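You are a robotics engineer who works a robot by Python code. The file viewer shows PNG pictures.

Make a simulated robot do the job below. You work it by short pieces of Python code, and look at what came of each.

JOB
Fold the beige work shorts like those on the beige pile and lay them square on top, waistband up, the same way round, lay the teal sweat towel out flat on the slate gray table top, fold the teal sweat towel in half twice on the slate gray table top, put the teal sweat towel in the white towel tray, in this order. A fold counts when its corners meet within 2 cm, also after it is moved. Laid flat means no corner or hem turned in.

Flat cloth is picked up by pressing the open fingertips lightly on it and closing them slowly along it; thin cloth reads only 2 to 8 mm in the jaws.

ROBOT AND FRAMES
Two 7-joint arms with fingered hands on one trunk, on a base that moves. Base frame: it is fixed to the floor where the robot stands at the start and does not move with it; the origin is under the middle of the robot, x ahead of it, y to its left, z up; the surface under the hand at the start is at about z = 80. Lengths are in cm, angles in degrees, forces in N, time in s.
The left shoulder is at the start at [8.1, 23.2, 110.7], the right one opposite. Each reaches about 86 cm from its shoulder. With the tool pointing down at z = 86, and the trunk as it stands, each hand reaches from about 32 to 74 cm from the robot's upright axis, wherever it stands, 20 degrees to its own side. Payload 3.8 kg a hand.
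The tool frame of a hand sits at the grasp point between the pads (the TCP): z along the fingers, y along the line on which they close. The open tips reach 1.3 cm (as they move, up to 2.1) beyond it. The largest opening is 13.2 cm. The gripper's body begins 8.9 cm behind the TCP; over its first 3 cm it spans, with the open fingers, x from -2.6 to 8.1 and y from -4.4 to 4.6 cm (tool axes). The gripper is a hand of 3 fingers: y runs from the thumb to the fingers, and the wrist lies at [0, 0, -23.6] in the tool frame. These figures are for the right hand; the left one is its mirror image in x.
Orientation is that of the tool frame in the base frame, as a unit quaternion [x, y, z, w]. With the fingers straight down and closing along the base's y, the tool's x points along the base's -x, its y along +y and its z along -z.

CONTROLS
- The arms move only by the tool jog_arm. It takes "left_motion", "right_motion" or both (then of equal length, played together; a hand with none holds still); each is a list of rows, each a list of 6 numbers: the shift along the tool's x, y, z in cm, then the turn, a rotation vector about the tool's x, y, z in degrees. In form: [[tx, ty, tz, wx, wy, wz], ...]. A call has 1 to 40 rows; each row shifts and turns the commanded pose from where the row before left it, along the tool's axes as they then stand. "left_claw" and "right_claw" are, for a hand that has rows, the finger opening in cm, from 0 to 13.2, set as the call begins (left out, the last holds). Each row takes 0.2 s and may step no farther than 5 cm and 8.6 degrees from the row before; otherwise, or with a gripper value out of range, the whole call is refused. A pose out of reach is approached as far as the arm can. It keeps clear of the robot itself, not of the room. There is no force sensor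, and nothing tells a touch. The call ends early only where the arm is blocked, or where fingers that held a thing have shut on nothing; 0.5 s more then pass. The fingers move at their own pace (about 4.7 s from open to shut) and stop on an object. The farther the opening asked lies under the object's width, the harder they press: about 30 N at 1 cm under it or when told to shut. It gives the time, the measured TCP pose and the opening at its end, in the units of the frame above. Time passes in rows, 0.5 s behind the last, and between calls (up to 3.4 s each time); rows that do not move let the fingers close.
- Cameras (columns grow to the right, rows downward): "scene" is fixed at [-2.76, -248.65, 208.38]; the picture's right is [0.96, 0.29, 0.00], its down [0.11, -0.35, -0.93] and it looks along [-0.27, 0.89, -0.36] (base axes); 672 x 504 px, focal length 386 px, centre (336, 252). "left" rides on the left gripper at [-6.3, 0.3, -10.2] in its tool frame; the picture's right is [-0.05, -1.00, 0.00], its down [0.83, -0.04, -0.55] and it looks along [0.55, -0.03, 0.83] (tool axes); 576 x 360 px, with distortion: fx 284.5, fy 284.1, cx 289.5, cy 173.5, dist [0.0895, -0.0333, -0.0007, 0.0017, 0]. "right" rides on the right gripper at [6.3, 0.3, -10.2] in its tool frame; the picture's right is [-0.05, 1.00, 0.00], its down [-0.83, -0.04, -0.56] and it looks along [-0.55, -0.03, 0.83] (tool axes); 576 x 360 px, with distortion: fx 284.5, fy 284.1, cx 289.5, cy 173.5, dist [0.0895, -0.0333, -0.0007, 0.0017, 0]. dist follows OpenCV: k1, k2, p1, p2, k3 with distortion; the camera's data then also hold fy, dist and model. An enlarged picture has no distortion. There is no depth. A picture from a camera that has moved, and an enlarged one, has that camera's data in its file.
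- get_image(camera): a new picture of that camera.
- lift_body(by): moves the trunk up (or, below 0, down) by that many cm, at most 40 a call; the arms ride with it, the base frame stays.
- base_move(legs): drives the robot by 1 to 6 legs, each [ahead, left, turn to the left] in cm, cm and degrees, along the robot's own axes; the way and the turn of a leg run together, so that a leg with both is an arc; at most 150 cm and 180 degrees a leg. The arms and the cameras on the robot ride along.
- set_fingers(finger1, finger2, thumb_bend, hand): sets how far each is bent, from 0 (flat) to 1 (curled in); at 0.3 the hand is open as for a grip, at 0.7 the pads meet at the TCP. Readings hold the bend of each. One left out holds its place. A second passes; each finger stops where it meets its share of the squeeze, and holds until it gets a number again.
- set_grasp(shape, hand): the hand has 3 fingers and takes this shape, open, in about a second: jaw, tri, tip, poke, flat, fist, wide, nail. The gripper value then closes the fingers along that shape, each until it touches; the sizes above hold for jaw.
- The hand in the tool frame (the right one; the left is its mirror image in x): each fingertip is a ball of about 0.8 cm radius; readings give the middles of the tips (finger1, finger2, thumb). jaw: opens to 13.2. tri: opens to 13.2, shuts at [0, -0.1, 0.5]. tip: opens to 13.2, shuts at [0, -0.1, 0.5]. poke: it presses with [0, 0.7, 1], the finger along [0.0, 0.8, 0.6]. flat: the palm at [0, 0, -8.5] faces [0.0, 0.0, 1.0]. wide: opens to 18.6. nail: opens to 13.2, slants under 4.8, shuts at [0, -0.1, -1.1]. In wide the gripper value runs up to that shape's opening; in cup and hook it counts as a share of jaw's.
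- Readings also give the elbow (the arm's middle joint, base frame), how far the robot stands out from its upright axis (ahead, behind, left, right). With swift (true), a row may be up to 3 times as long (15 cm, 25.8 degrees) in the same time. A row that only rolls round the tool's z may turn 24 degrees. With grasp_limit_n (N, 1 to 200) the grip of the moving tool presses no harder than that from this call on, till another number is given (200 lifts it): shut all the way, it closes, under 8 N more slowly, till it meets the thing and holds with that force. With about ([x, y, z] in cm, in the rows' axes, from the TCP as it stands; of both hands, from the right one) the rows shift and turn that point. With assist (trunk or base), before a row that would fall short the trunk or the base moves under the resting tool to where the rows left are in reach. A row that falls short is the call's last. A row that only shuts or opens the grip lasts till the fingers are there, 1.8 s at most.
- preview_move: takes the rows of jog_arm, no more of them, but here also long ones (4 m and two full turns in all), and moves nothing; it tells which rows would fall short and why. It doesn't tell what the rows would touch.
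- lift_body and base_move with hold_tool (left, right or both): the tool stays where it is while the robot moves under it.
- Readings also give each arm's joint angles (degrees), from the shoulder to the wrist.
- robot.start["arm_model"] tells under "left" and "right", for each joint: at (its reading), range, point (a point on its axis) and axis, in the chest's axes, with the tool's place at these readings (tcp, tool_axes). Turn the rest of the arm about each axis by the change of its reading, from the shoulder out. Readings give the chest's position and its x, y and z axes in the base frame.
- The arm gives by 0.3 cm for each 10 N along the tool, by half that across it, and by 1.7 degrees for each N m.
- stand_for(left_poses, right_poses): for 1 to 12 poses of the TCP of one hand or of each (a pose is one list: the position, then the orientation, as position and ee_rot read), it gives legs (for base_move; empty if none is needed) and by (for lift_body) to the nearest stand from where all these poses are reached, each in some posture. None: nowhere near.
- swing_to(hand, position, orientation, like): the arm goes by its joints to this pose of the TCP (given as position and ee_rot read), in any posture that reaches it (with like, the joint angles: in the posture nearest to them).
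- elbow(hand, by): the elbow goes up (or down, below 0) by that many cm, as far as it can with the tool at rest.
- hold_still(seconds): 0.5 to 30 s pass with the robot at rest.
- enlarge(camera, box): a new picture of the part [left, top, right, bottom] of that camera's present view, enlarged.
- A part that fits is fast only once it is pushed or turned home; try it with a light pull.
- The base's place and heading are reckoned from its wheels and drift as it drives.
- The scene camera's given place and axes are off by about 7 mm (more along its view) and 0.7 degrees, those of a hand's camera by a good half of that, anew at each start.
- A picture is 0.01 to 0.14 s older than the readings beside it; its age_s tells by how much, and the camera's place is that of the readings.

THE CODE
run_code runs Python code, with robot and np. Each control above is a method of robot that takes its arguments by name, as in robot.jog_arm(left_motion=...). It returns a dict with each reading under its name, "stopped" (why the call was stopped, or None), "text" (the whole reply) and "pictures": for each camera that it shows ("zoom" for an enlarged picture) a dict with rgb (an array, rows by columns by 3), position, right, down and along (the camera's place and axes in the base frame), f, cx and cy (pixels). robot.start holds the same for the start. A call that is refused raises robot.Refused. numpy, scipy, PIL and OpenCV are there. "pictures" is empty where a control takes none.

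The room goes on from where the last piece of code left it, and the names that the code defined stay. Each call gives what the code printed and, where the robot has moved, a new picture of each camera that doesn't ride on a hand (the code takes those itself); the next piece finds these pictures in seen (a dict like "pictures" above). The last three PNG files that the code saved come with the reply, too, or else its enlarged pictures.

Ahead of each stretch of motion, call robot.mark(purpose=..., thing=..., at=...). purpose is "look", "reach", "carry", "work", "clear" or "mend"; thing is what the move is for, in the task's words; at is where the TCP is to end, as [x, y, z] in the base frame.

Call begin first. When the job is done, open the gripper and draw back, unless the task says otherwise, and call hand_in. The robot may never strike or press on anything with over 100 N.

Request:
begin()

```text
The code runs in /workdir/runs/start0.
t: 0.0
left_position: [33.57, 28.29, 107.12]
left_ee_rot: [0.002, 1.0, -0.001, 0.003]
left_grip_width: 13.18
left_shape: jaw
left_bend: [0.3, 0.3, 0.3]
left_fingertips: [[-1.22, 7.4, 0.48], [1.19, 7.42, 0.59], [-0.03, -7.47, 0.36]]
left_joint angles: [146.3, 101.5, -84.8, 127.8, -54.5, 102.6, -30.0]
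left_elbow: [17.1, 52.02, 122.4]
right_position: [43.33, -6.36, 106.95]
right_ee_rot: [-0.002, 1.0, 0.003, 0.001]
right_grip_width: 13.18
right_shape: jaw
right_bend: [0.3, 0.3, 0.3]
right_fingertips: [[1.23, 7.36, 0.48], [-1.21, 7.41, 0.43], [-0.02, -7.54, 0.43]]
right_joint angles: [137.1, 56.4, -75.8, 101.8, 118.4, -97.6, -12.1]
right_elbow: [34.81, -34.59, 125.09]
trunk travel left (down, up): [-38.8, 9.3]
robot x, y, heading: [-0.22, -0.07, -0.1]
stands out: [48.0, 28.0, 59.0, 40.0]
chest position: [3.75, 0.0, 108.83]
chest axes: [[0.9043, 0.0, -0.427], [0.0, 1.0, 0.0], [0.427, 0.0, 0.9043]]
at 0 s; pictures: scene
```

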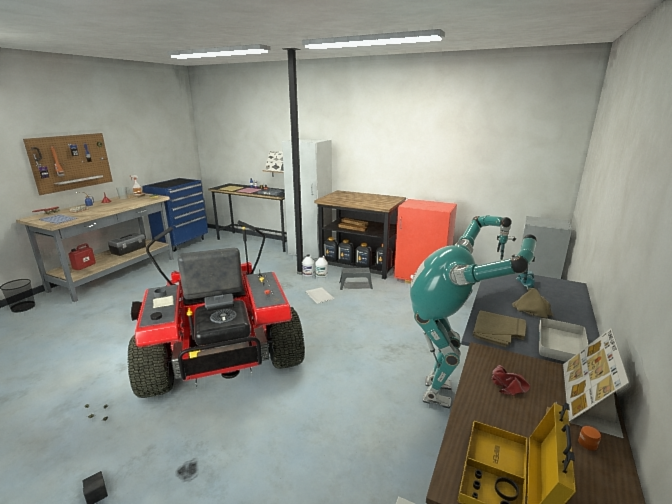

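```python
from PIL import Image
import json
def save(p,name):
    Image.fromarray(np.asarray(p['rgb']).astype(np.uint8)).save(name)
r=robot.enlarge(camera='scene',box=[450,255,620,385]); z0=r['pictures']['zoom']; save(z0,'z.png')
r=robot.get_image(camera='left'); L0=r['pictures']['left']; save(L0,'l.png')
r=robot.get_image(camera='right'); R0=r['pictures']['right']; save(R0,'r.png')
print({k:v for k,v in R0.items() if k!='rgb'})
print({k:v for k,v in z0.items() if k!='rgb'}, z0['rgb'].shape)
print(robot.start.keys()); print(robot.start['arm_model'])
```

```text
{'position': array([ 36.98,  -6.25, 117.12]), 'right': array([0.0467, 0.999 , 0.0044]), 'down': array([ 0.829 , -0.0412,  0.5579]), 'along': array([ 0.5574, -0.0225, -0.83  ]), 'f': 284.5, 'cx': 289.5, 'cy': 173.5, 'fy': 284.1, 'dist': array([ 0.0895, -0.0333, -0.0007,  0.0017,  0.    ]), 'model': 'radial', 'age_s': 0.036}
{'position': array([  -2.76, -248.65,  208.38]), 'right': array([0.9563, 0.2923, 0.    ]), 'down': array([ 0.1056, -0.3455, -0.9325]), 'along': array([-0.2726,  0.8917, -0.3613]), 'f': 1494.4, 'cx': -435.5, 'cy': -11.6, 'age_s': 0.036} (504, 672, 3)
dict_keys(['stopped', 'text', 't', 'left_position', 'left_ee_rot', 'left_grip_width', 'left_shape', 'left_bend', 'left_fingertips', 'left_joint angles', 'left_elbow', 'right_position', 'right_ee_rot', 'right_grip_width', 'right_shape', 'right_bend', 'right_fingertips', 'right_joint angles', 'right_elbow', 'trunk travel left (down, up)', 'robot x, y, heading', 'stands out', 'chest position', 'chest axes', 'pictures', 'arm_model'])
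{'left': {'at': [146.34, 101.51, -84.84, 127.82, -54.49, 102.65, -29.98], 'range': [[-66.0, 170.0], [-23.0, 147.0], [-147.0, 147.0], [2.0, 144.0], [-164.0, 164.0], [-115.0, 115.0], [-172.0, 172.0]], 'point': [[2.0, 17.39, 0.0], [3.13, 23.19, 3.57], [3.66, 32.15, 7.18], [6.3, 52.01, 17.97], [10.54, 45.47, 24.2], [17.45, 28.34, 32.47], [19.83, 28.33, 27.51]], 'axis': [[0.0, -0.9553, -0.2955], [-0.8323, -0.1638, 0.5296], [-0.0549, -0.9263, -0.3728], [0.8785, 0.1326, -0.4589], [-0.3413, 0.8465, -0.4086], [0.7824, 0.4967, 0.3757], [-0.4336, 0.0015, 0.9011]], 'slides': [False, False, False, False, False, False, False], 'tcp': [27.7, 28.3, 11.17], 'tool_axes': [[-0.9011, 0.0035, -0.4336], [0.0038, 1.0, 0.0002], [0.4336, -0.0015, -0.9011]]}, 'right': {'at': [137.07, 56.36, -75.79, 101.76, 118.38, -97.55, -12.13], 'range': [[-66.0, 170.0], [-23.0, 147.0], [-147.0, 147.0], [2.0, 144.0], [-164.0, 164.0], [-115.0, 115.0], [-172.0, 172.0]], 'point': [[2.0, -17.39, 0.0], [3.39, -23.25, 3.38], [8.5, -27.46, 10.43], [21.11, -34.63, 27.96], [23.97, -26.12, 32.29], [26.49, -6.49, 36.53], [28.85, -6.46, 31.56]], 'axis': [[0.0, -0.9553, 0.2955], [0.7322, -0.2013, -0.6506], [0.528, -0.4357, 0.729], [-0.8155, -0.0203, 0.5785], [0.1246, 0.9698, 0.2097], [0.8849, -0.2042, 0.4187], [0.4286, 0.0048, -0.9035]], 'slides': [False, False, False, False, False, False, False], 'tcp': [36.62, -6.38, 15.18], 'tool_axes': [[-0.9035, -0.0061, -0.4286], [-0.0076, 1.0, 0.0017], [0.4286, 0.0048, -0.9035]]}}
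at 0 s; pictures: z.png, l.png, r.png
```

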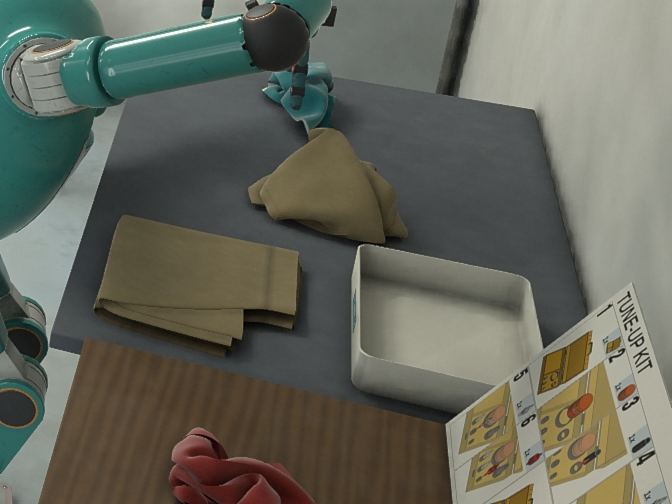

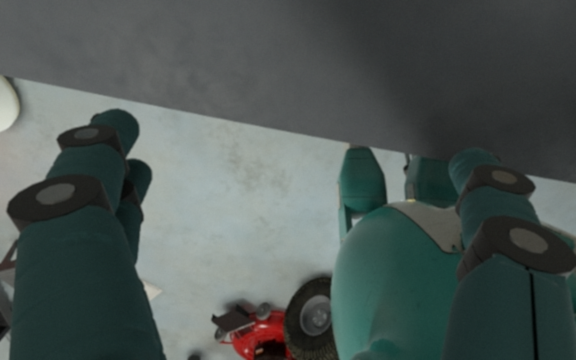

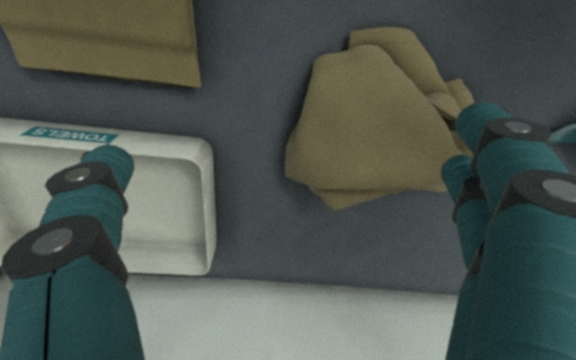

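```python
r=robot.enlarge(camera='scene',box=[462,298,542,358]); z1=r['pictures']['zoom']; save(z1,'z1.png')
r=robot.enlarge(camera='scene',box=[490,265,570,325]); z2=r['pictures']['zoom']; save(z2,'z2.png')
r=robot.enlarge(camera='right',box=[260,0,520,230]); z3=r['pictures']['zoom']; save(z3,'z3.png')
```

```text
at 0 s; pictures: z1.png, z2.png, z3.png
```

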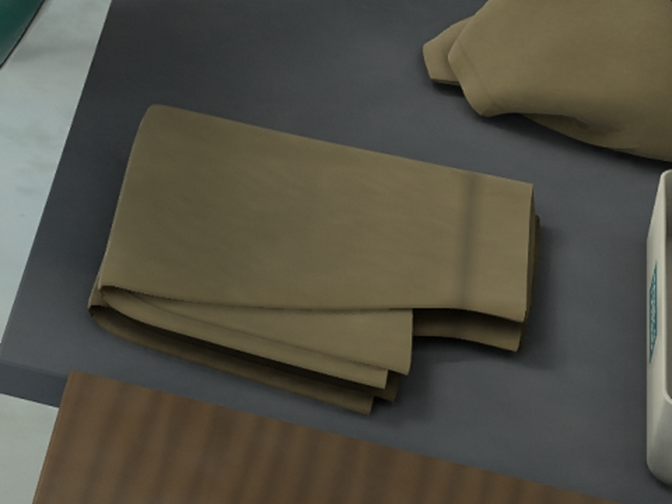

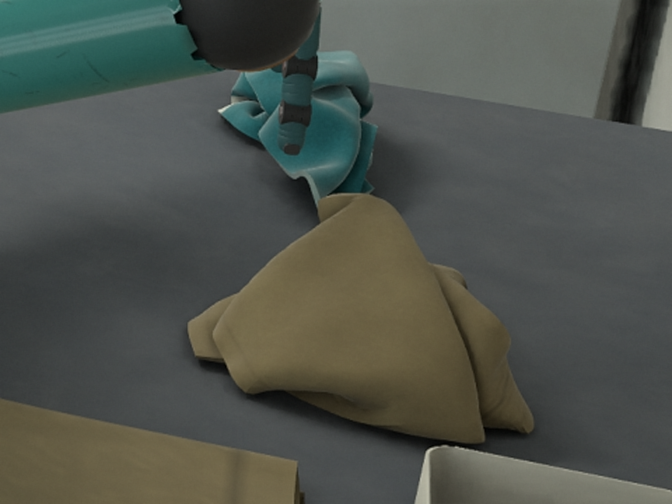

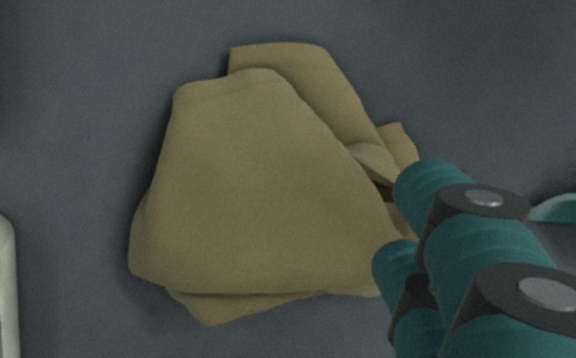

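```python
import cv2
from scipy.spatial.transform import Rotation as Rot
np.set_printoptions(precision=2,suppress=True,linewidth=150)
def ray(p,u,v):
    if 'dist' in p and p.get('dist') is not None and np.any(np.asarray(p['dist'])!=0):
        K=np.array([[p['f'],0,p['cx']],[0,p.get('fy',p['f']),p['cy']],[0,0,1]])
        x,y=cv2.undistortPoints(np.array([[[u,v]]],float),K,np.asarray(p['dist'],float))[0,0]
    else:
        x=(u-p['cx'])/p['f']; y=(v-p['cy'])/p.get('fy',p['f'])
    d=np.asarray(p['along'])+x*np.asarray(p['right'])+y*np.asarray(p['down'])
    return np.asarray(p['position'],float),d/np.linalg.norm(d)
def hit(p,u,v,z=80):
    o,d=ray(p,u,v); return o+d*(z-o[2])/d[2]
def proj(p,P):
    P=np.atleast_2d(np.asarray(P,float))-np.asarray(p['position'])
    X=np.stack([P@np.asarray(p['right']),P@np.asarray(p['down']),P@np.asarray(p['along'])],1)
    x=X[:,0]/X[:,2]; y=X[:,1]/X[:,2]
    if p.get('dist') is not None:
        k1,k2,p1,p2,k3=p['dist']; r2=x*x+y*y; s=1+k1*r2+k2*r2**2+k3*r2**3
        x,y=x*s+2*p1*x*y+p2*(r2+2*x*x), y*s+p1*(r2+2*y*y)+2*p2*x*y
    return np.stack([x*p['f']+p['cx'],y*p.get('fy',p['f'])+p['cy']],1)
def tri(*obs):
    A=np.zeros((3,3));b=np.zeros(3)
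    rs=[ray(*o) for o in obs]
    for o,d in rs:
        M=np.eye(3)-np.outer(d,d);A+=M;b+=M@o
    P=np.linalg.solve(A,b)
    return P,[round(float(np.linalg.norm(np.cross(P-o,d))),2) for o,d in rs]
def ortho(p,x0,x1,y0,y1,z=80,s=10,grid=5):
    # top view: up = +x, left = +y
    xs=np.arange(x1,x0,-1/s); ys=np.arange(y1,y0,-1/s)
    Y,X=np.meshgrid(ys,xs)
    P=np.stack([X.ravel(),Y.ravel(),np.full(X.size,z)],1)
    uv=proj(p,P).astype(np.float32)
    Pc=P-np.asarray(p['position']); dz=Pc@np.asarray(p['along'])
    bad=(dz<=0)|(np.linalg.norm(Pc,axis=1)>dz*1.9)
    uv[bad]=-10
    im=cv2.remap(np.asarray(p['rgb']).astype(np.uint8),uv[:,0].reshape(X.shape),uv[:,1].reshape(X.shape),cv2.INTER_CUBIC)
    if grid:
        ov=im.copy()
        for x in np.arange(np.ceil(x0/grid)*grid,x1,grid):
            r=int((x1-x)*s); cv2.line(ov,(0,r),(im.shape[1],r),(255,255,255),1)
        for y in np.arange(np.ceil(y0/grid)*grid,y1,grid):
            c=int((y1-y)*s); cv2.line(ov,(c,0),(c,im.shape[0]),(255,255,255),1)
        im=cv2.addWeighted(im,0.82,ov,0.18,0)
        for x in np.arange(np.ceil(x0/grid)*grid,x1,grid):
            cv2.putText(im,'%d'%x,(2,int((x1-x)*s)+4),cv2.FONT_HERSHEY_SIMPLEX,0.4,(255,255,0),1)
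        for y in np.arange(np.ceil(y0/grid)*grid,y1,grid):
            cv2.putText(im,'%d'%y,(int((y1-y)*s)-10,12),cv2.FONT_HERSHEY_SIMPLEX,0.4,(255,255,0),1)
    return im
def sv(im,name): Image.fromarray(im).save(name)
print('pile corner',tri((z1,532,184),(R0,200,87)))
print('table', [hit(z0,*q) for q in [(50,336),(535,110),(127,88),(585,315)]])
print('tray', tri((z0,359,247),(R0,208,143)), tri((z0,527,278),(R0,209,273)))
print('edge L',hit(L0,10,78),hit(L0,570,182)); print('edge R',hit(R0,220,277),hit(R0,450,295))
sv(ortho(z0,15,100,-65,75,s=7),'o1.png'); sv(ortho(R0,30,100,-55,30,s=10),'o2.png'); sv(ortho(z1,20,70,-55,-10,z=83,s=15),'o3.png')
```

```text
pile corner (array([ 47.74, -17.19,  83.33]), [0.77, 0.77])
table [array([ 11.15, -47.42,  80.  ]), array([102.09,  60.69,  80.  ]), array([25.86, 48.07, 80.  ]), array([ 88.91, -17.88,  80.  ])]
tray (array([ 55.25, -17.35,  85.15]), [1.7, 1.7]) (array([ 78.32, -21.64,  86.28]), [0.76, 0.76])
edge L [27.83 62.38 80.  ] [ 15.79 -15.13  80.  ]
edge R [ 86.66 -22.63  80.  ] [94.51 25.07 80.  ]
at 0 s; pictures: o1.png, o2.png, o3.png
```

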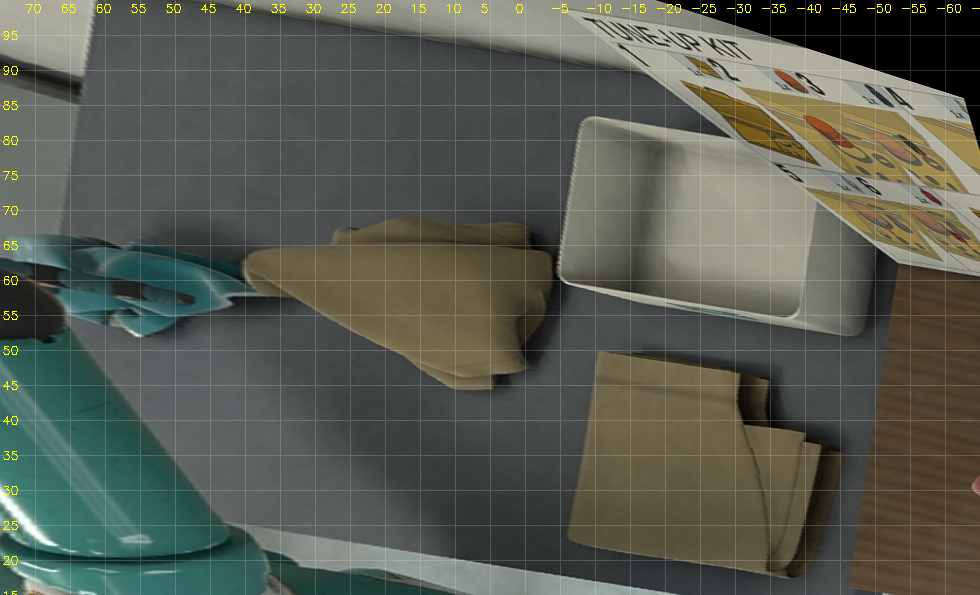

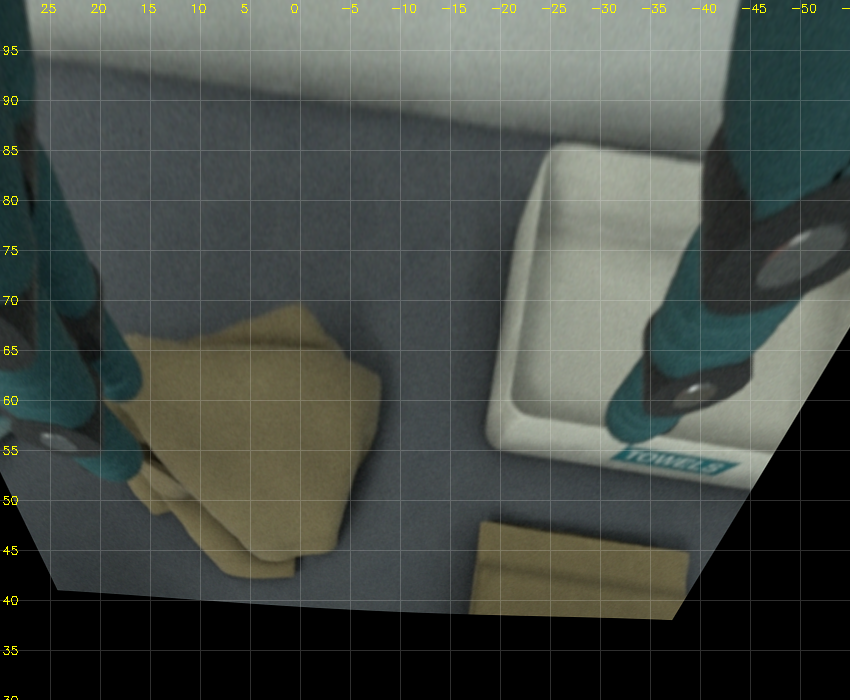

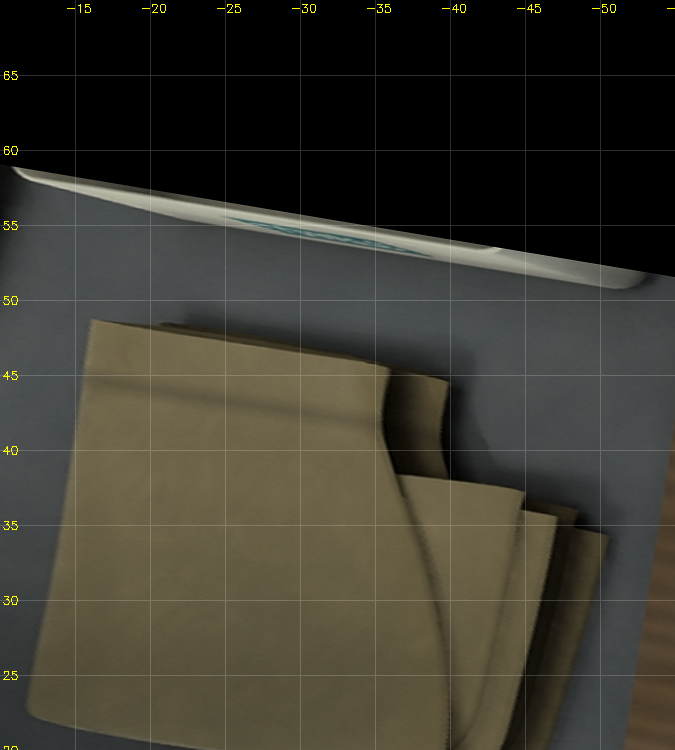

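```python
r=robot.enlarge(camera='right',box=[0,0,220,137]); z4=r['pictures']['zoom']; save(z4,'z4.png')
r=robot.enlarge(camera='right',box=[380,10,540,130]); z5=r['pictures']['zoom']; save(z5,'z5.png')
r=robot.enlarge(camera='scene',box=[470,322,530,352]); z6=r['pictures']['zoom']; save(z6,'z6.png')
print(tri((z2,195,355),(z3,229,48)))
print(tri((z2,247,392),(z3,176,90)))
print(tri((z2,483,441),(z3,131,270)))
print(tri((z2,531,430),(z3,208,324)))
for z in (80,83,86,89): print(z,hit(z2,220,110,z),hit(z2,345,52,z),hit(z2,375,190,z),hit(z2,320,205,z), hit(R0,560,132,z))
```

```text
(array([42.89,  0.09, 82.26]), [0.75, 0.75])
(array([46.04, -3.55, 81.39]), [1.06, 1.06])
(array([62.  , -7.67, 81.74]), [0.93, 0.93])
(array([68.34, -0.08, 80.32]), [0.66, 0.66])
80 [52.17 55.32 80.  ] [65.44 73.28 80.  ] [63.22 41.24 80.  ] [58.11 36.6  80.  ] [56.92 30.03 80.  ]
83 [50.88 48.22 83.  ] [63.85 65.76 83.  ] [61.68 34.46 83.  ] [56.69 29.94 83.  ] [55.31 27.1  83.  ]
86 [49.6  41.12 86.  ] [62.26 58.23 86.  ] [60.14 27.69 86.  ] [55.27 23.27 86.  ] [53.7  24.16 86.  ]
89 [48.31 34.01 89.  ] [60.66 50.71 89.  ] [58.59 20.92 89.  ] [53.84 16.6  89.  ] [52.09 21.23 89.  ]
at 0 s; pictures: z4.png, z5.png, z6.png
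```

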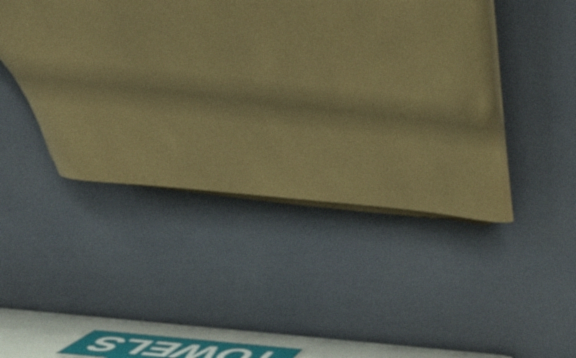

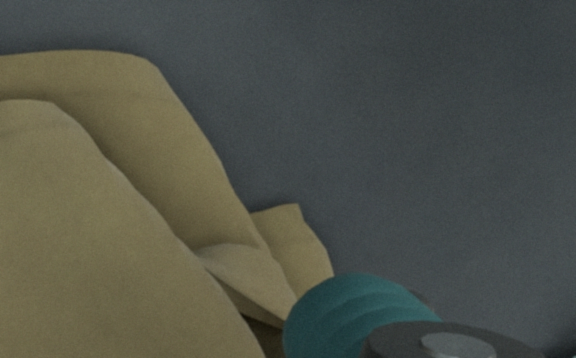

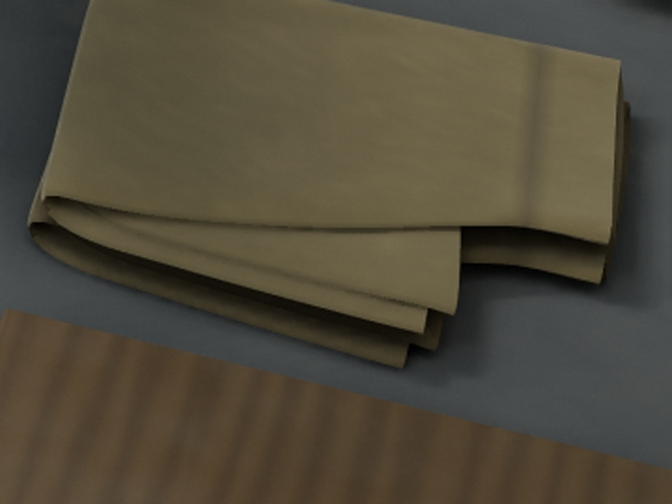

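```python
from scipy.spatial.transform import Slerp
from scipy.interpolate import PchipInterpolator
S=dict(robot.start)
def upd(r):
    for k,v in r.items():
        if k not in('pictures',): S[k]=v
    return r
def pose(h): return np.array(S[h+'_position'],float), Rot.from_quat(S[h+'_ee_rot'])
def ori(h,yaw,pitch=0,roll=0):
    # yaw: heading in which the hand camera looks (0=+x); pitch>0: fingers lean toward that heading; roll>0: fingers lean to the left of it
    B=np.array([[-1,0,0],[0,1,0],[0,0,-1]]).T if h=='right' else np.array([[1,0,0],[0,-1,0],[0,0,-1]]).T
    return Rot.from_euler('z',yaw,degrees=True)*Rot.from_euler('y',-pitch,degrees=True)*Rot.from_euler('x',roll,degrees=True)*Rot.from_matrix(B)
def path(h,wps,ns,start=None,ease=True):
    # wps: list of (pos,Rot or None); ns: rows for each leg
    p0,R0_=start if start else pose(h)
    P=[p0];Rs=[R0_]
    for p,R in wps:
        P.append(P[-1] if p is None else np.array(p,float)); Rs.append(Rs[-1] if R is None else R)
    T=np.concatenate([[0],np.cumsum(ns)]).astype(float); N=int(T[-1])
    P=np.array(P)
    from scipy.interpolate import CubicHermiteSpline
    if len(T)>2: D=PchipInterpolator(T,P).derivative()(T)
    else: D=np.tile((P[1]-P[0])/N,(2,1))
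    if ease: D[0]=0.4*(P[1]-P[0])/(T[1]-T[0]); D[-1]=0.3*(P[-1]-P[-2])/(T[-1]-T[-2])
    f=CubicHermiteSpline(T,P,D); sl=Slerp(T,Rot.concatenate(Rs))
    t=np.arange(N+1.0)
    return f(t),sl(t)
def torows(Ps,Rs):
    rows=[]
    for k in range(len(Ps)-1):
        t=Rs[k].inv().apply(Ps[k+1]-Ps[k]); w=np.degrees((Rs[k].inv()*Rs[k+1]).as_rotvec())
        rows.append([float(round(a,4)) for a in list(t)+list(w)])
    return rows
def show(r=None):
    for h in('left','right'):
        p,R=pose(h); M=R.as_matrix()
        print(h,p,'y',M[:,1],'z',M[:,2],'w',S[h+'_grip_width'],'j',S[h+'_joint angles'],'tips',S[h+'_fingertips'])
    print('t',S['t'],'stopped',S.get('stopped'),'base',S['robot x, y, heading'],'chest',S['chest position'])
def mv(L=None,R=None,ns=None,lc=None,rc=None,preview=False,quiet=False,**kw):
    a={}
    if L is not None: a['left_motion']=torows(*path('left',L,ns))
    if R is not None: a['right_motion']=torows(*path('right',R,ns))
    for k,v in a.items():
        v=np.array(v); ms=np.linalg.norm(v[:,:3],axis=1).max(); mw=np.linalg.norm(v[:,3:],axis=1).max()
        if preview: print(k,len(v),'max step %.2f turn %.2f'%(ms,mw))
    if preview:
        r=robot.preview_move(**a); print(r['text']); return r
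    if lc is not None: a['left_claw']=lc
    if rc is not None: a['right_claw']=rc
    r=upd(robot.jog_arm(**a,**kw))
    if not quiet: show()
    return r
def pic(c,name=None):
    p=robot.get_image(camera=c)['pictures'][c]
    if name: save(p,name)
    return p
def zoom(c,box,name=None):
    p=robot.enlarge(camera=c,box=[int(b) for b in box])['pictures']['zoom']
    if name: save(p,name)
    return p
mv(L=[([34,30,110],ori('left',90)),([36,30,112],ori('left',0))],R=[([42,-8,108],ori('right',-50)),([38,-12,108],ori('right',-99))],ns=[12,12],preview=True)
mv(L=[([34,30,110],ori('left',-90)),([36,30,112],ori('left',0))],ns=[12,12],preview=True)
AM=robot.start['arm_model']
def fk(h,q,chest=None,full=False):
    m=AM[h]; Rr=np.eye(3); t=np.zeros(3); pts=[]
    for i in range(7):
        a=np.array(m['axis'][i]); a=a/np.linalg.norm(a); pt=np.array(m['point'][i])
        pts.append(Rr@pt+t)
        Q=Rot.from_rotvec(a*np.radians(q[i]-m['at'][i])).as_matrix()
        t=t+Rr@(pt-Q@pt); Rr=Rr@Q
    p=Rr@np.array(m['tcp'])+t; M=Rr@np.array(m['tool_axes']).T
    cp,ca=chest if chest else (np.array(S['chest position']),np.array(S['chest axes']).T)
    if full: return cp+ca@p,ca@M,[cp+ca@x for x in pts]
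    return cp+ca@p,ca@M
print(fk('left',S['left_joint angles']))
for d in(-90,90):
    q=list(S['left_joint angles']); q[6]+=d; print(d,fk('left',q)[1][:,0])
```

```text
left_motion 24 max step 0.35 turn 7.50
right_motion 24 max step 0.61 turn 4.19
left hand would fall short: row 20, 21, 22, 23, 24 (row 20: joint 6, 7 at its end (1 is at the shoulder); short by 0.3 cm and 7.0 degrees; another posture of the arm reaches the last pose; with assist the robot looks for a place from which the rows are in reach)
left fingertips at the last pose, as now bent (base frame): [[34.8, 22.6, 111.5], [37.2, 22.6, 111.5], [36.0, 37.5, 111.6]]
right fingertips at the last pose, as now bent (base frame): [[45.5, -12.0, 107.5], [45.1, -14.4, 107.5], [30.6, -10.9, 107.6]]
left_motion 24 max step 0.35 turn 7.52
every row is in reach
left fingertips at the last pose, as now bent (base frame): [[34.8, 22.6, 111.5], [37.2, 22.6, 111.5], [36.0, 37.5, 111.6]]
(array([ 33.59,  28.28, 107.11]), array([[-1.  ,  0.  ,  0.01],
       [ 0.  ,  1.  , -0.  ],
       [-0.01, -0.  , -1.  ]]))
-90 [ 0.  1. -0.]
90 [-0. -1.  0.]
at 0 s; pictures: scene
```

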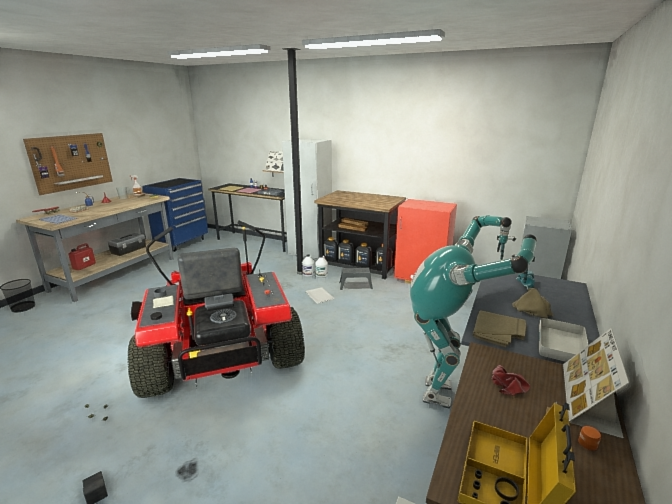

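```python
robot.mark(purpose='look',thing='beige pile and beige work shorts',at=[35,-17,108])
mv(L=[([36,30,108],ori('left',-95)),([42,30,110],ori('left',-15))],R=[([40,-10,108],ori('right',-50)),([35,-17,108],ori('right',-99))],ns=[11,10])
R1=pic('right','r.png'); L1=pic('left','l.png')
sv(ortho(R1,10,60,-60,-5,z=84,s=15),'o1.png')
```

```text
left [ 41.97  30.05 110.  ] y [-0.26 -0.97  0.  ] z [ 0. -0. -1.] w 13.18 j [150.3, 92.3, -94.6, 107.4, -59.2, 104.3, 122.7] tips [[-1.22, 7.4, 0.48], [1.19, 7.42, 0.59], [-0.03, -7.47, 0.36]]
right [ 34.99 -17.08 107.98] y [ 0.99 -0.16  0.  ] z [ 0. -0. -1.] w 13.18 j [152.0, 80.5, -88.6, 123.5, 129.2, -93.7, 83.6] tips [[1.23, 7.36, 0.48], [-1.21, 7.41, 0.43], [-0.02, -7.54, 0.43]]
t 4.7 stopped None base [-0.22, -0.07, -0.1] chest [3.75, 0.02, 108.78]
at 5 s; pictures: scene, r.png, l.png, o1.png
```

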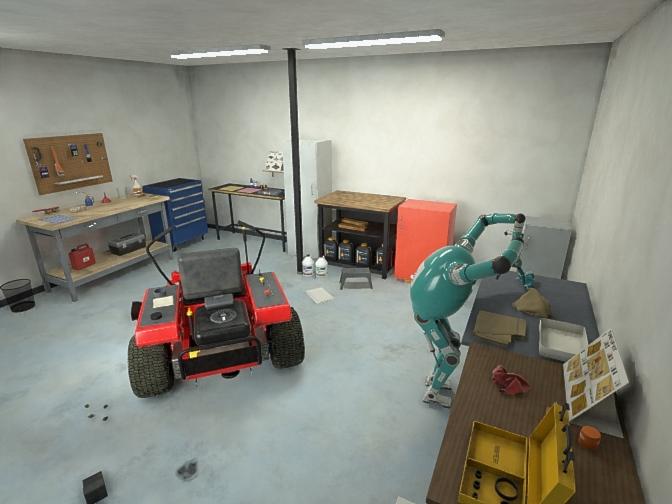

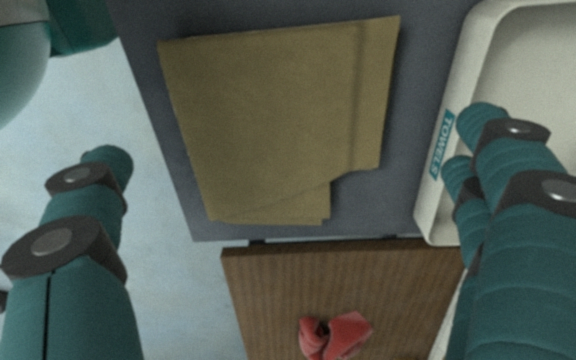

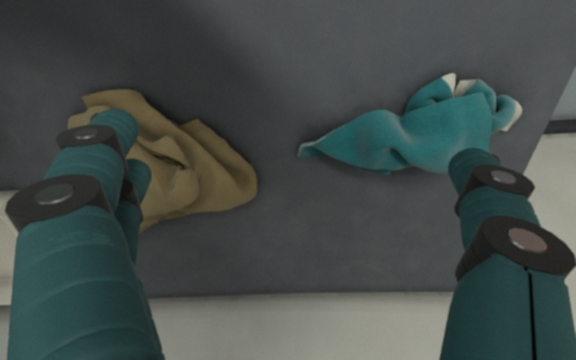

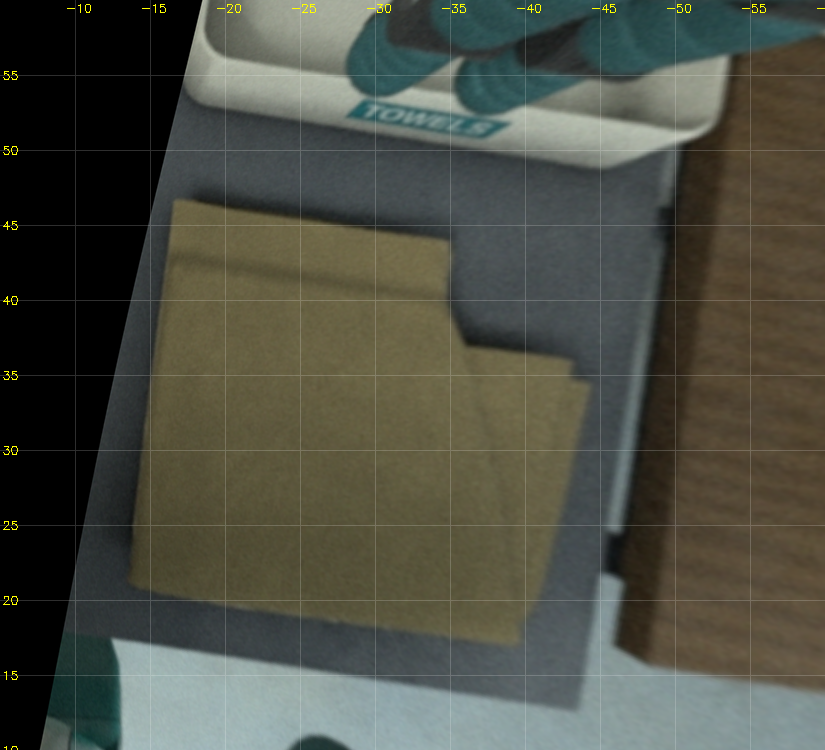

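```python
zp=zoom('right',[130,0,450,245],'z1.png')
zs=zoom('left',[50,70,290,250],'z2.png')
zt=zoom('left',[280,50,540,212],'z3.png')
print('corner',tri((R1,400,16),(R0,200,87)), tri((R1,400,16),(z1,532,184)))
print('corner2',tri((R1,378,166),(z1,526,320)), tri((R1,378,166),(z4,61,177)))
print('hem',tri((R1,330,218),(z1,409,373)),tri((R1,323,225),(z1,386,388)))
print('fold',tri((R1,159,42),(z1,153,105)),tri((R1,209,219),(z1,100,287)))
print('table corner',tri((R1,193,240),(z0,50,336)))
```

```text
corner (array([ 46.42, -16.52,  85.09]), [0.0, 0.0]) (array([ 47.81, -16.91,  83.18]), [0.76, 0.76])
corner2 (array([ 44.99, -35.74,  82.88]), [0.73, 0.73]) (array([ 43.31, -32.71,  86.98]), [0.0, 0.0])
hem (array([ 36.74, -44.48,  82.79]), [0.67, 0.67]) (array([ 35.28, -46.15,  82.43]), [0.59, 0.59])
fold (array([ 21.89, -13.8 ,  84.12]), [0.44, 0.44]) (array([ 17.32, -39.86,  83.25]), [0.61, 0.61])
table corner (array([ 10.66, -46.9 ,  79.97]), [0.57, 0.57])
at 5 s; pictures: z1.png, z2.png, z3.png
```

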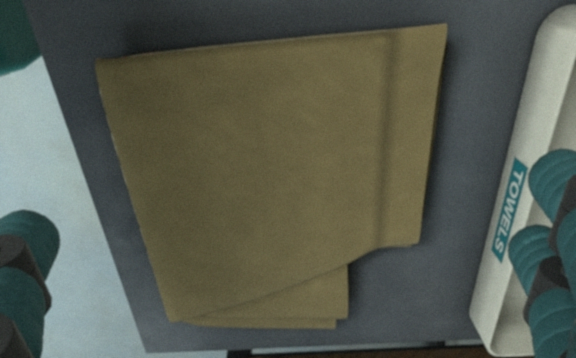

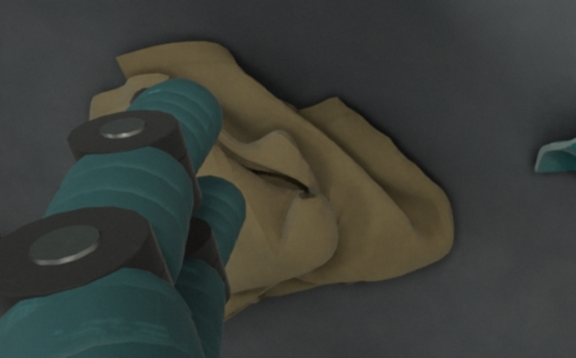

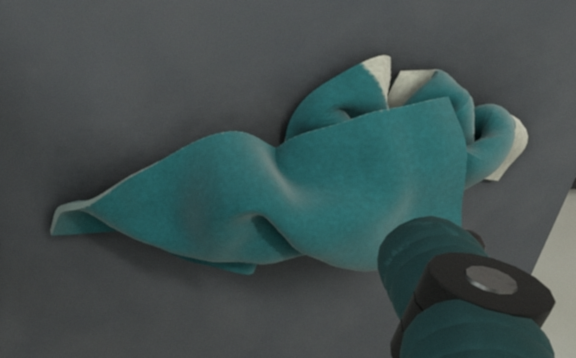

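```python
def enh(im,clip=3.0,den=True):
    im=np.asarray(im).astype(np.uint8)
    if den: im=cv2.fastNlMeansDenoisingColored(im,None,3,5,5,15)
    lab=cv2.cvtColor(im,cv2.COLOR_RGB2LAB); lab[...,0]=cv2.createCLAHE(clip,(4,4)).apply(lab[...,0]); return cv2.cvtColor(lab,cv2.COLOR_LAB2RGB)
def big(p,name,k=2,clip=3.0):
    im=enh(p['rgb'],clip); sv(cv2.resize(im,None,fx=k,fy=k,interpolation=cv2.INTER_CUBIC),name)
sv(ortho(L1,25,90,-15,70,z=81,s=11),'o1.png')
big(zs,'z2.png'); big(z3,'z3.png')
```

```text
at 5 s; pictures: o1.png, z2.png, z3.png
```

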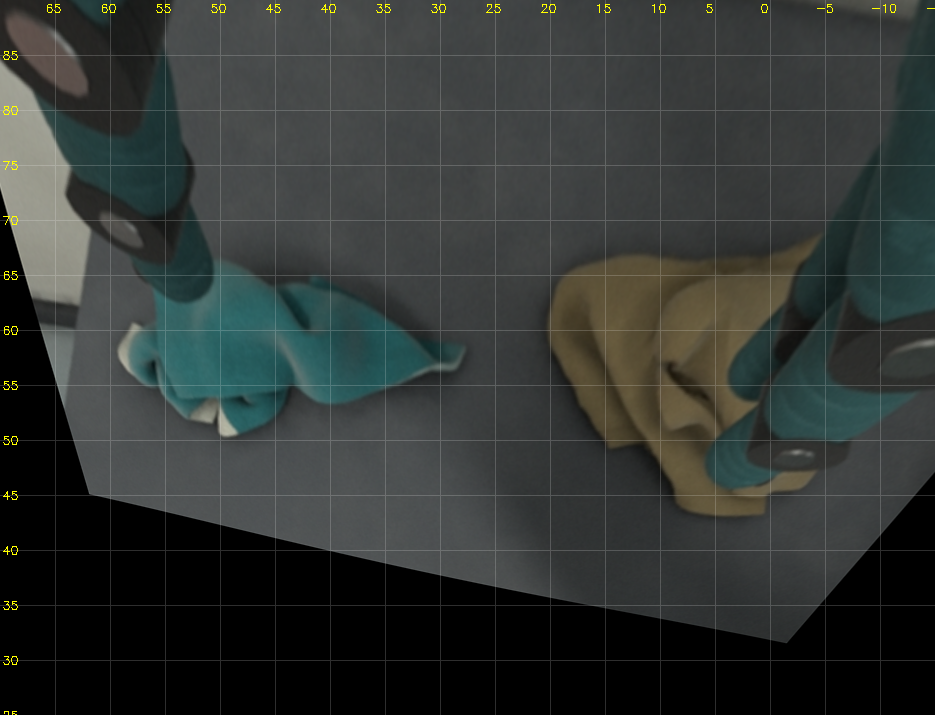

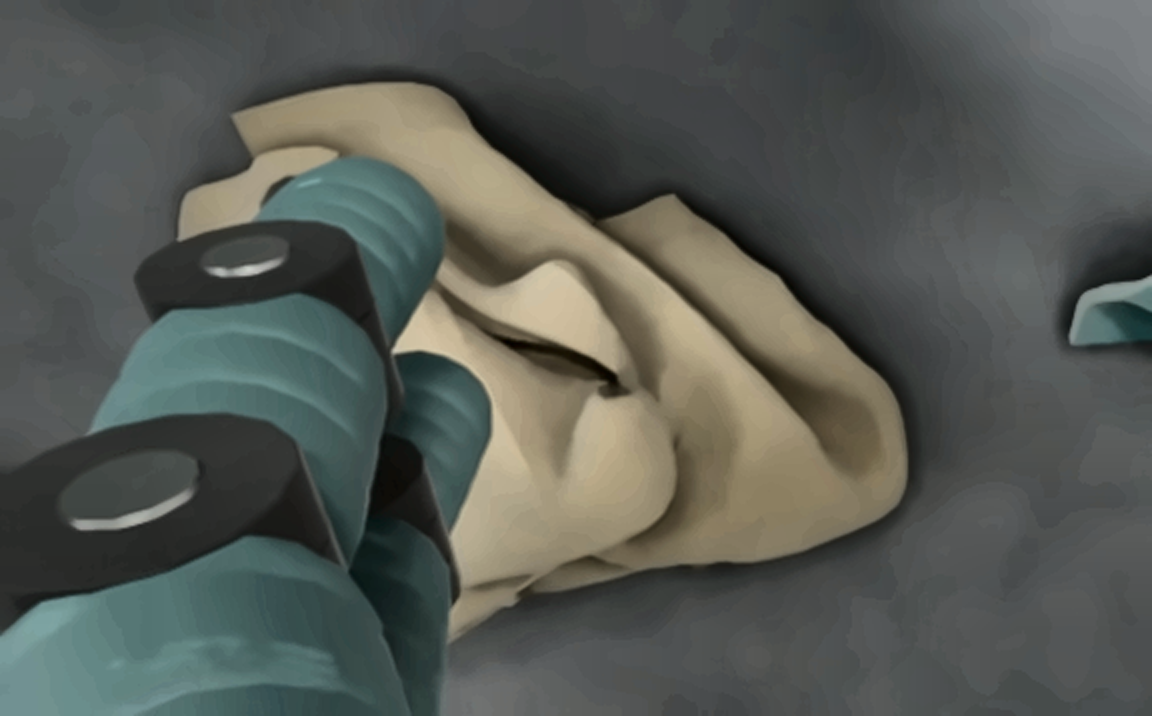

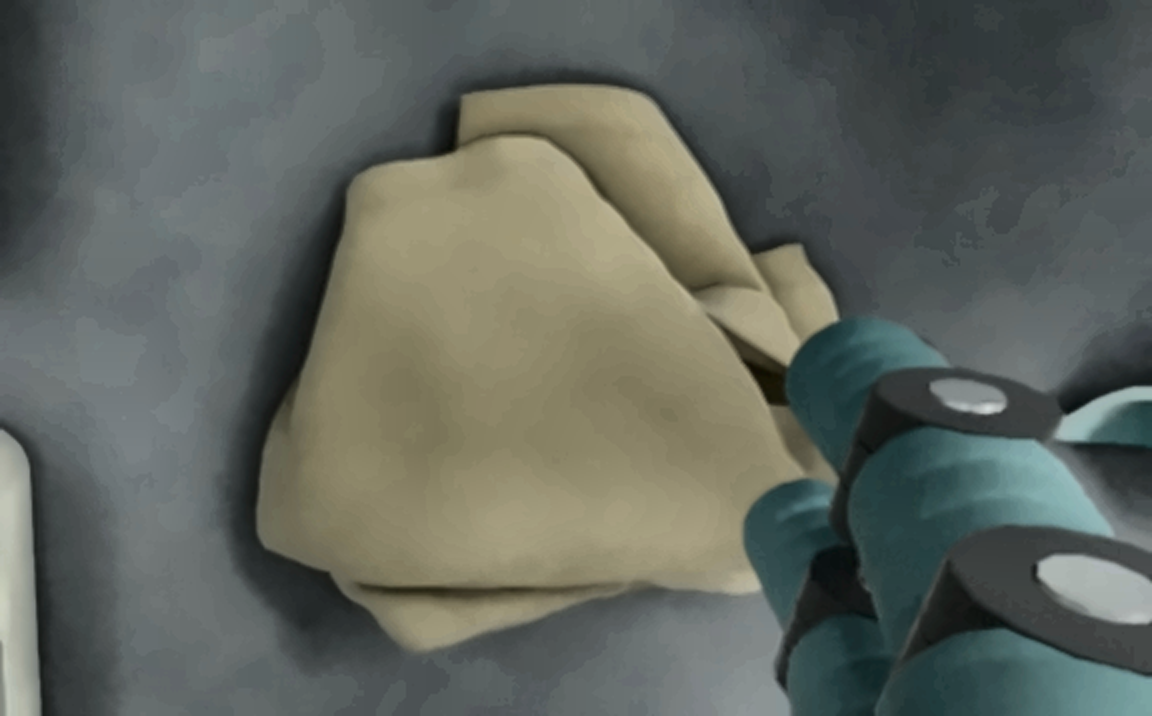

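```python
robot.mark(purpose='reach',thing='beige work shorts',at=[44,-7,101])
mv(L=[([48,20,103],ori('left',-55))],R=[([44,-7,101],ori('right',15))],ns=[15],lc=13.2,rc=13.2)
R2=pic('right'); L2=pic('left')
big(R2,'r.png'); big(L2,'l.png')
z=zoom('scene',[495,275,565,327],'z.png'); z7=z
```

```text
left [ 47.98  20.01 102.97] y [-0.82 -0.57 -0.  ] z [-0.    0.01 -1.  ] w 13.18 j [139.4, 74.4, -93.5, 103.6, -63.6, 91.2, 91.5] tips [[-1.22, 7.4, 0.48], [1.19, 7.42, 0.59], [-0.03, -7.47, 0.36]]
right [ 43.95  -6.89 101.02] y [-0.26  0.97  0.  ] z [-0.01  0.   -1.  ] w 13.18 j [130.3, 56.8, -77.0, 106.5, 112.8, -92.8, -26.0] tips [[1.23, 7.36, 0.48], [-1.21, 7.41, 0.43], [-0.02, -7.54, 0.43]]
t 8.2 stopped None base [-0.22, -0.07, -0.1] chest [3.73, 0.01, 108.87]
at 8 s; pictures: scene, r.png, l.png, z.png
```

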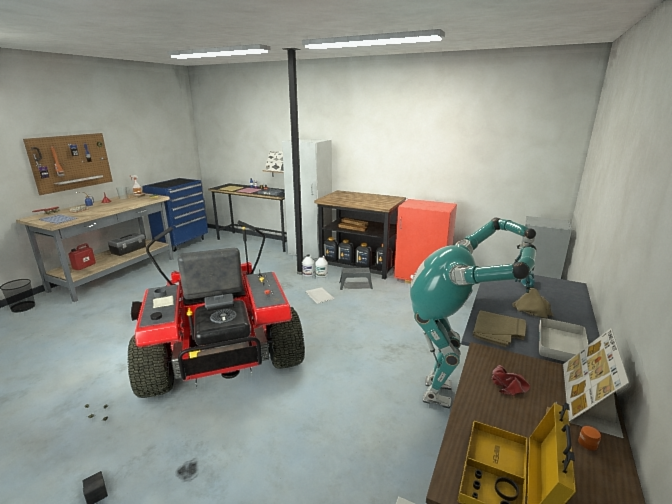

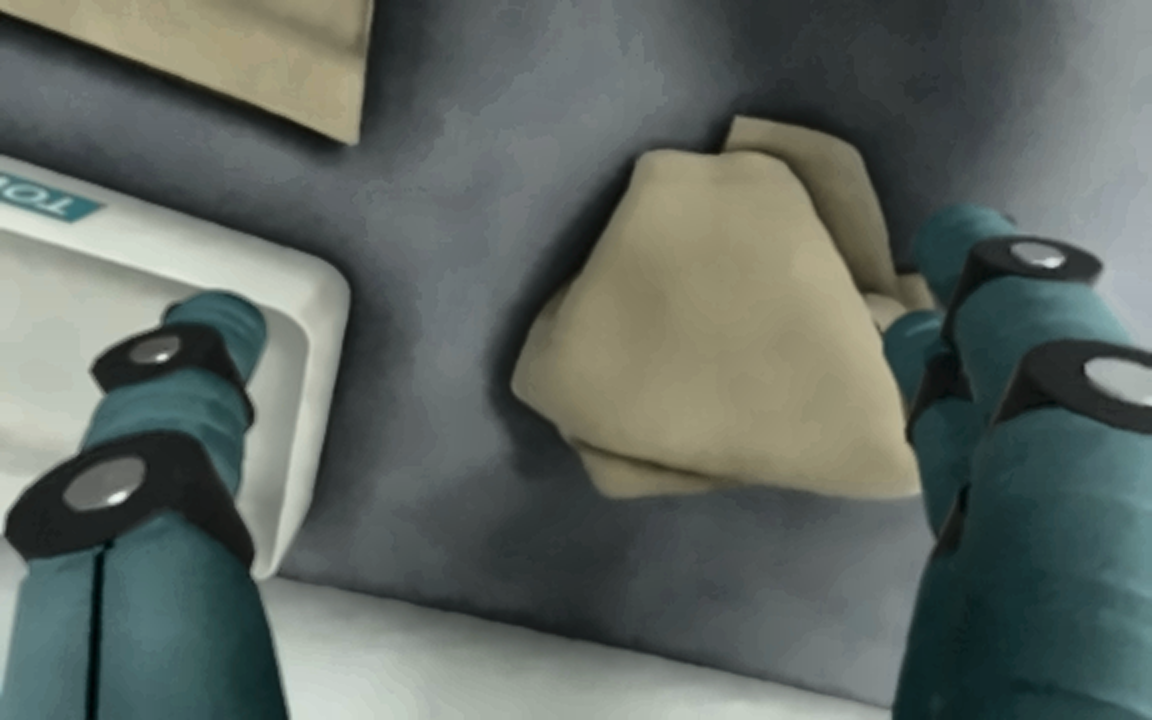

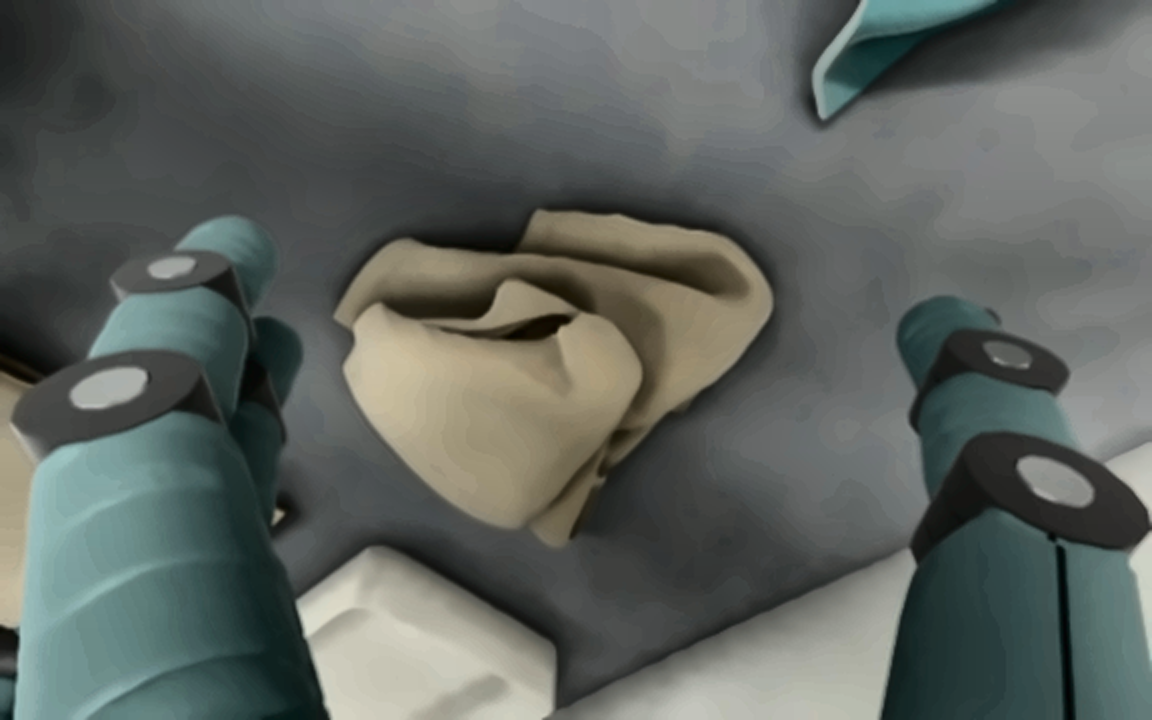

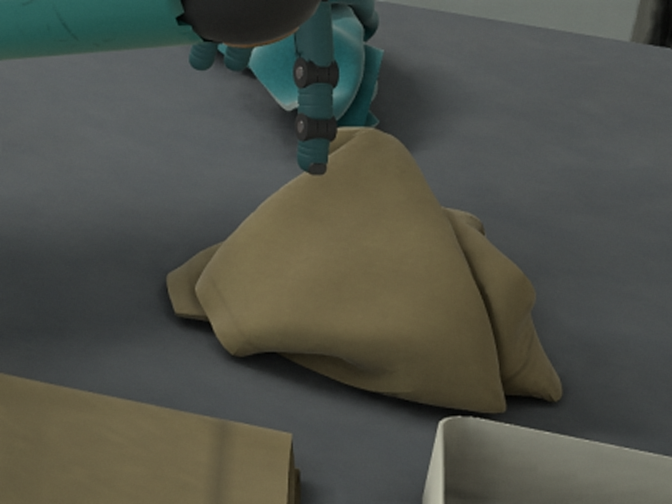

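```python
za=zoom('left',[155,90,285,171]); big(za,'z1.png',2,2.5)
zb=zoom('left',[245,90,395,184]); big(zb,'z2.png',2,2.5)
zc=zoom('right',[300,45,460,145]); big(zc,'z3.png',2,2.5)
print('A',tri((R2,368,58),(L2,167,160),(z3,229,48)))
print('B',tri((L2,268,105),(z3,401,122),(zs,336,97)))
print('peak',tri((L2,255,140),(z3,372,143),(zs,280,131)))
print('crotch',tri((L2,289,157),(zs,308,194)))
print('flap',tri((L2,173,185),(R2,320,77),(z7,235,354)))
```

```text
A (array([42.72,  0.42, 81.11]), [0.43, 0.81, 0.41])
B (array([49.1 , 14.47, 80.88]), [0.46, 0.72, 0.37])
peak (array([49.72, 11.06, 83.84]), [0.5, 0.77, 0.28])
crotch (array([53.02, 13.44, 88.27]), [0.12, 0.12])
flap (array([46.04, -3.34, 81.08]), [0.3, 1.01, 1.21])
at 8 s; pictures: z1.png, z2.png, z3.png
```

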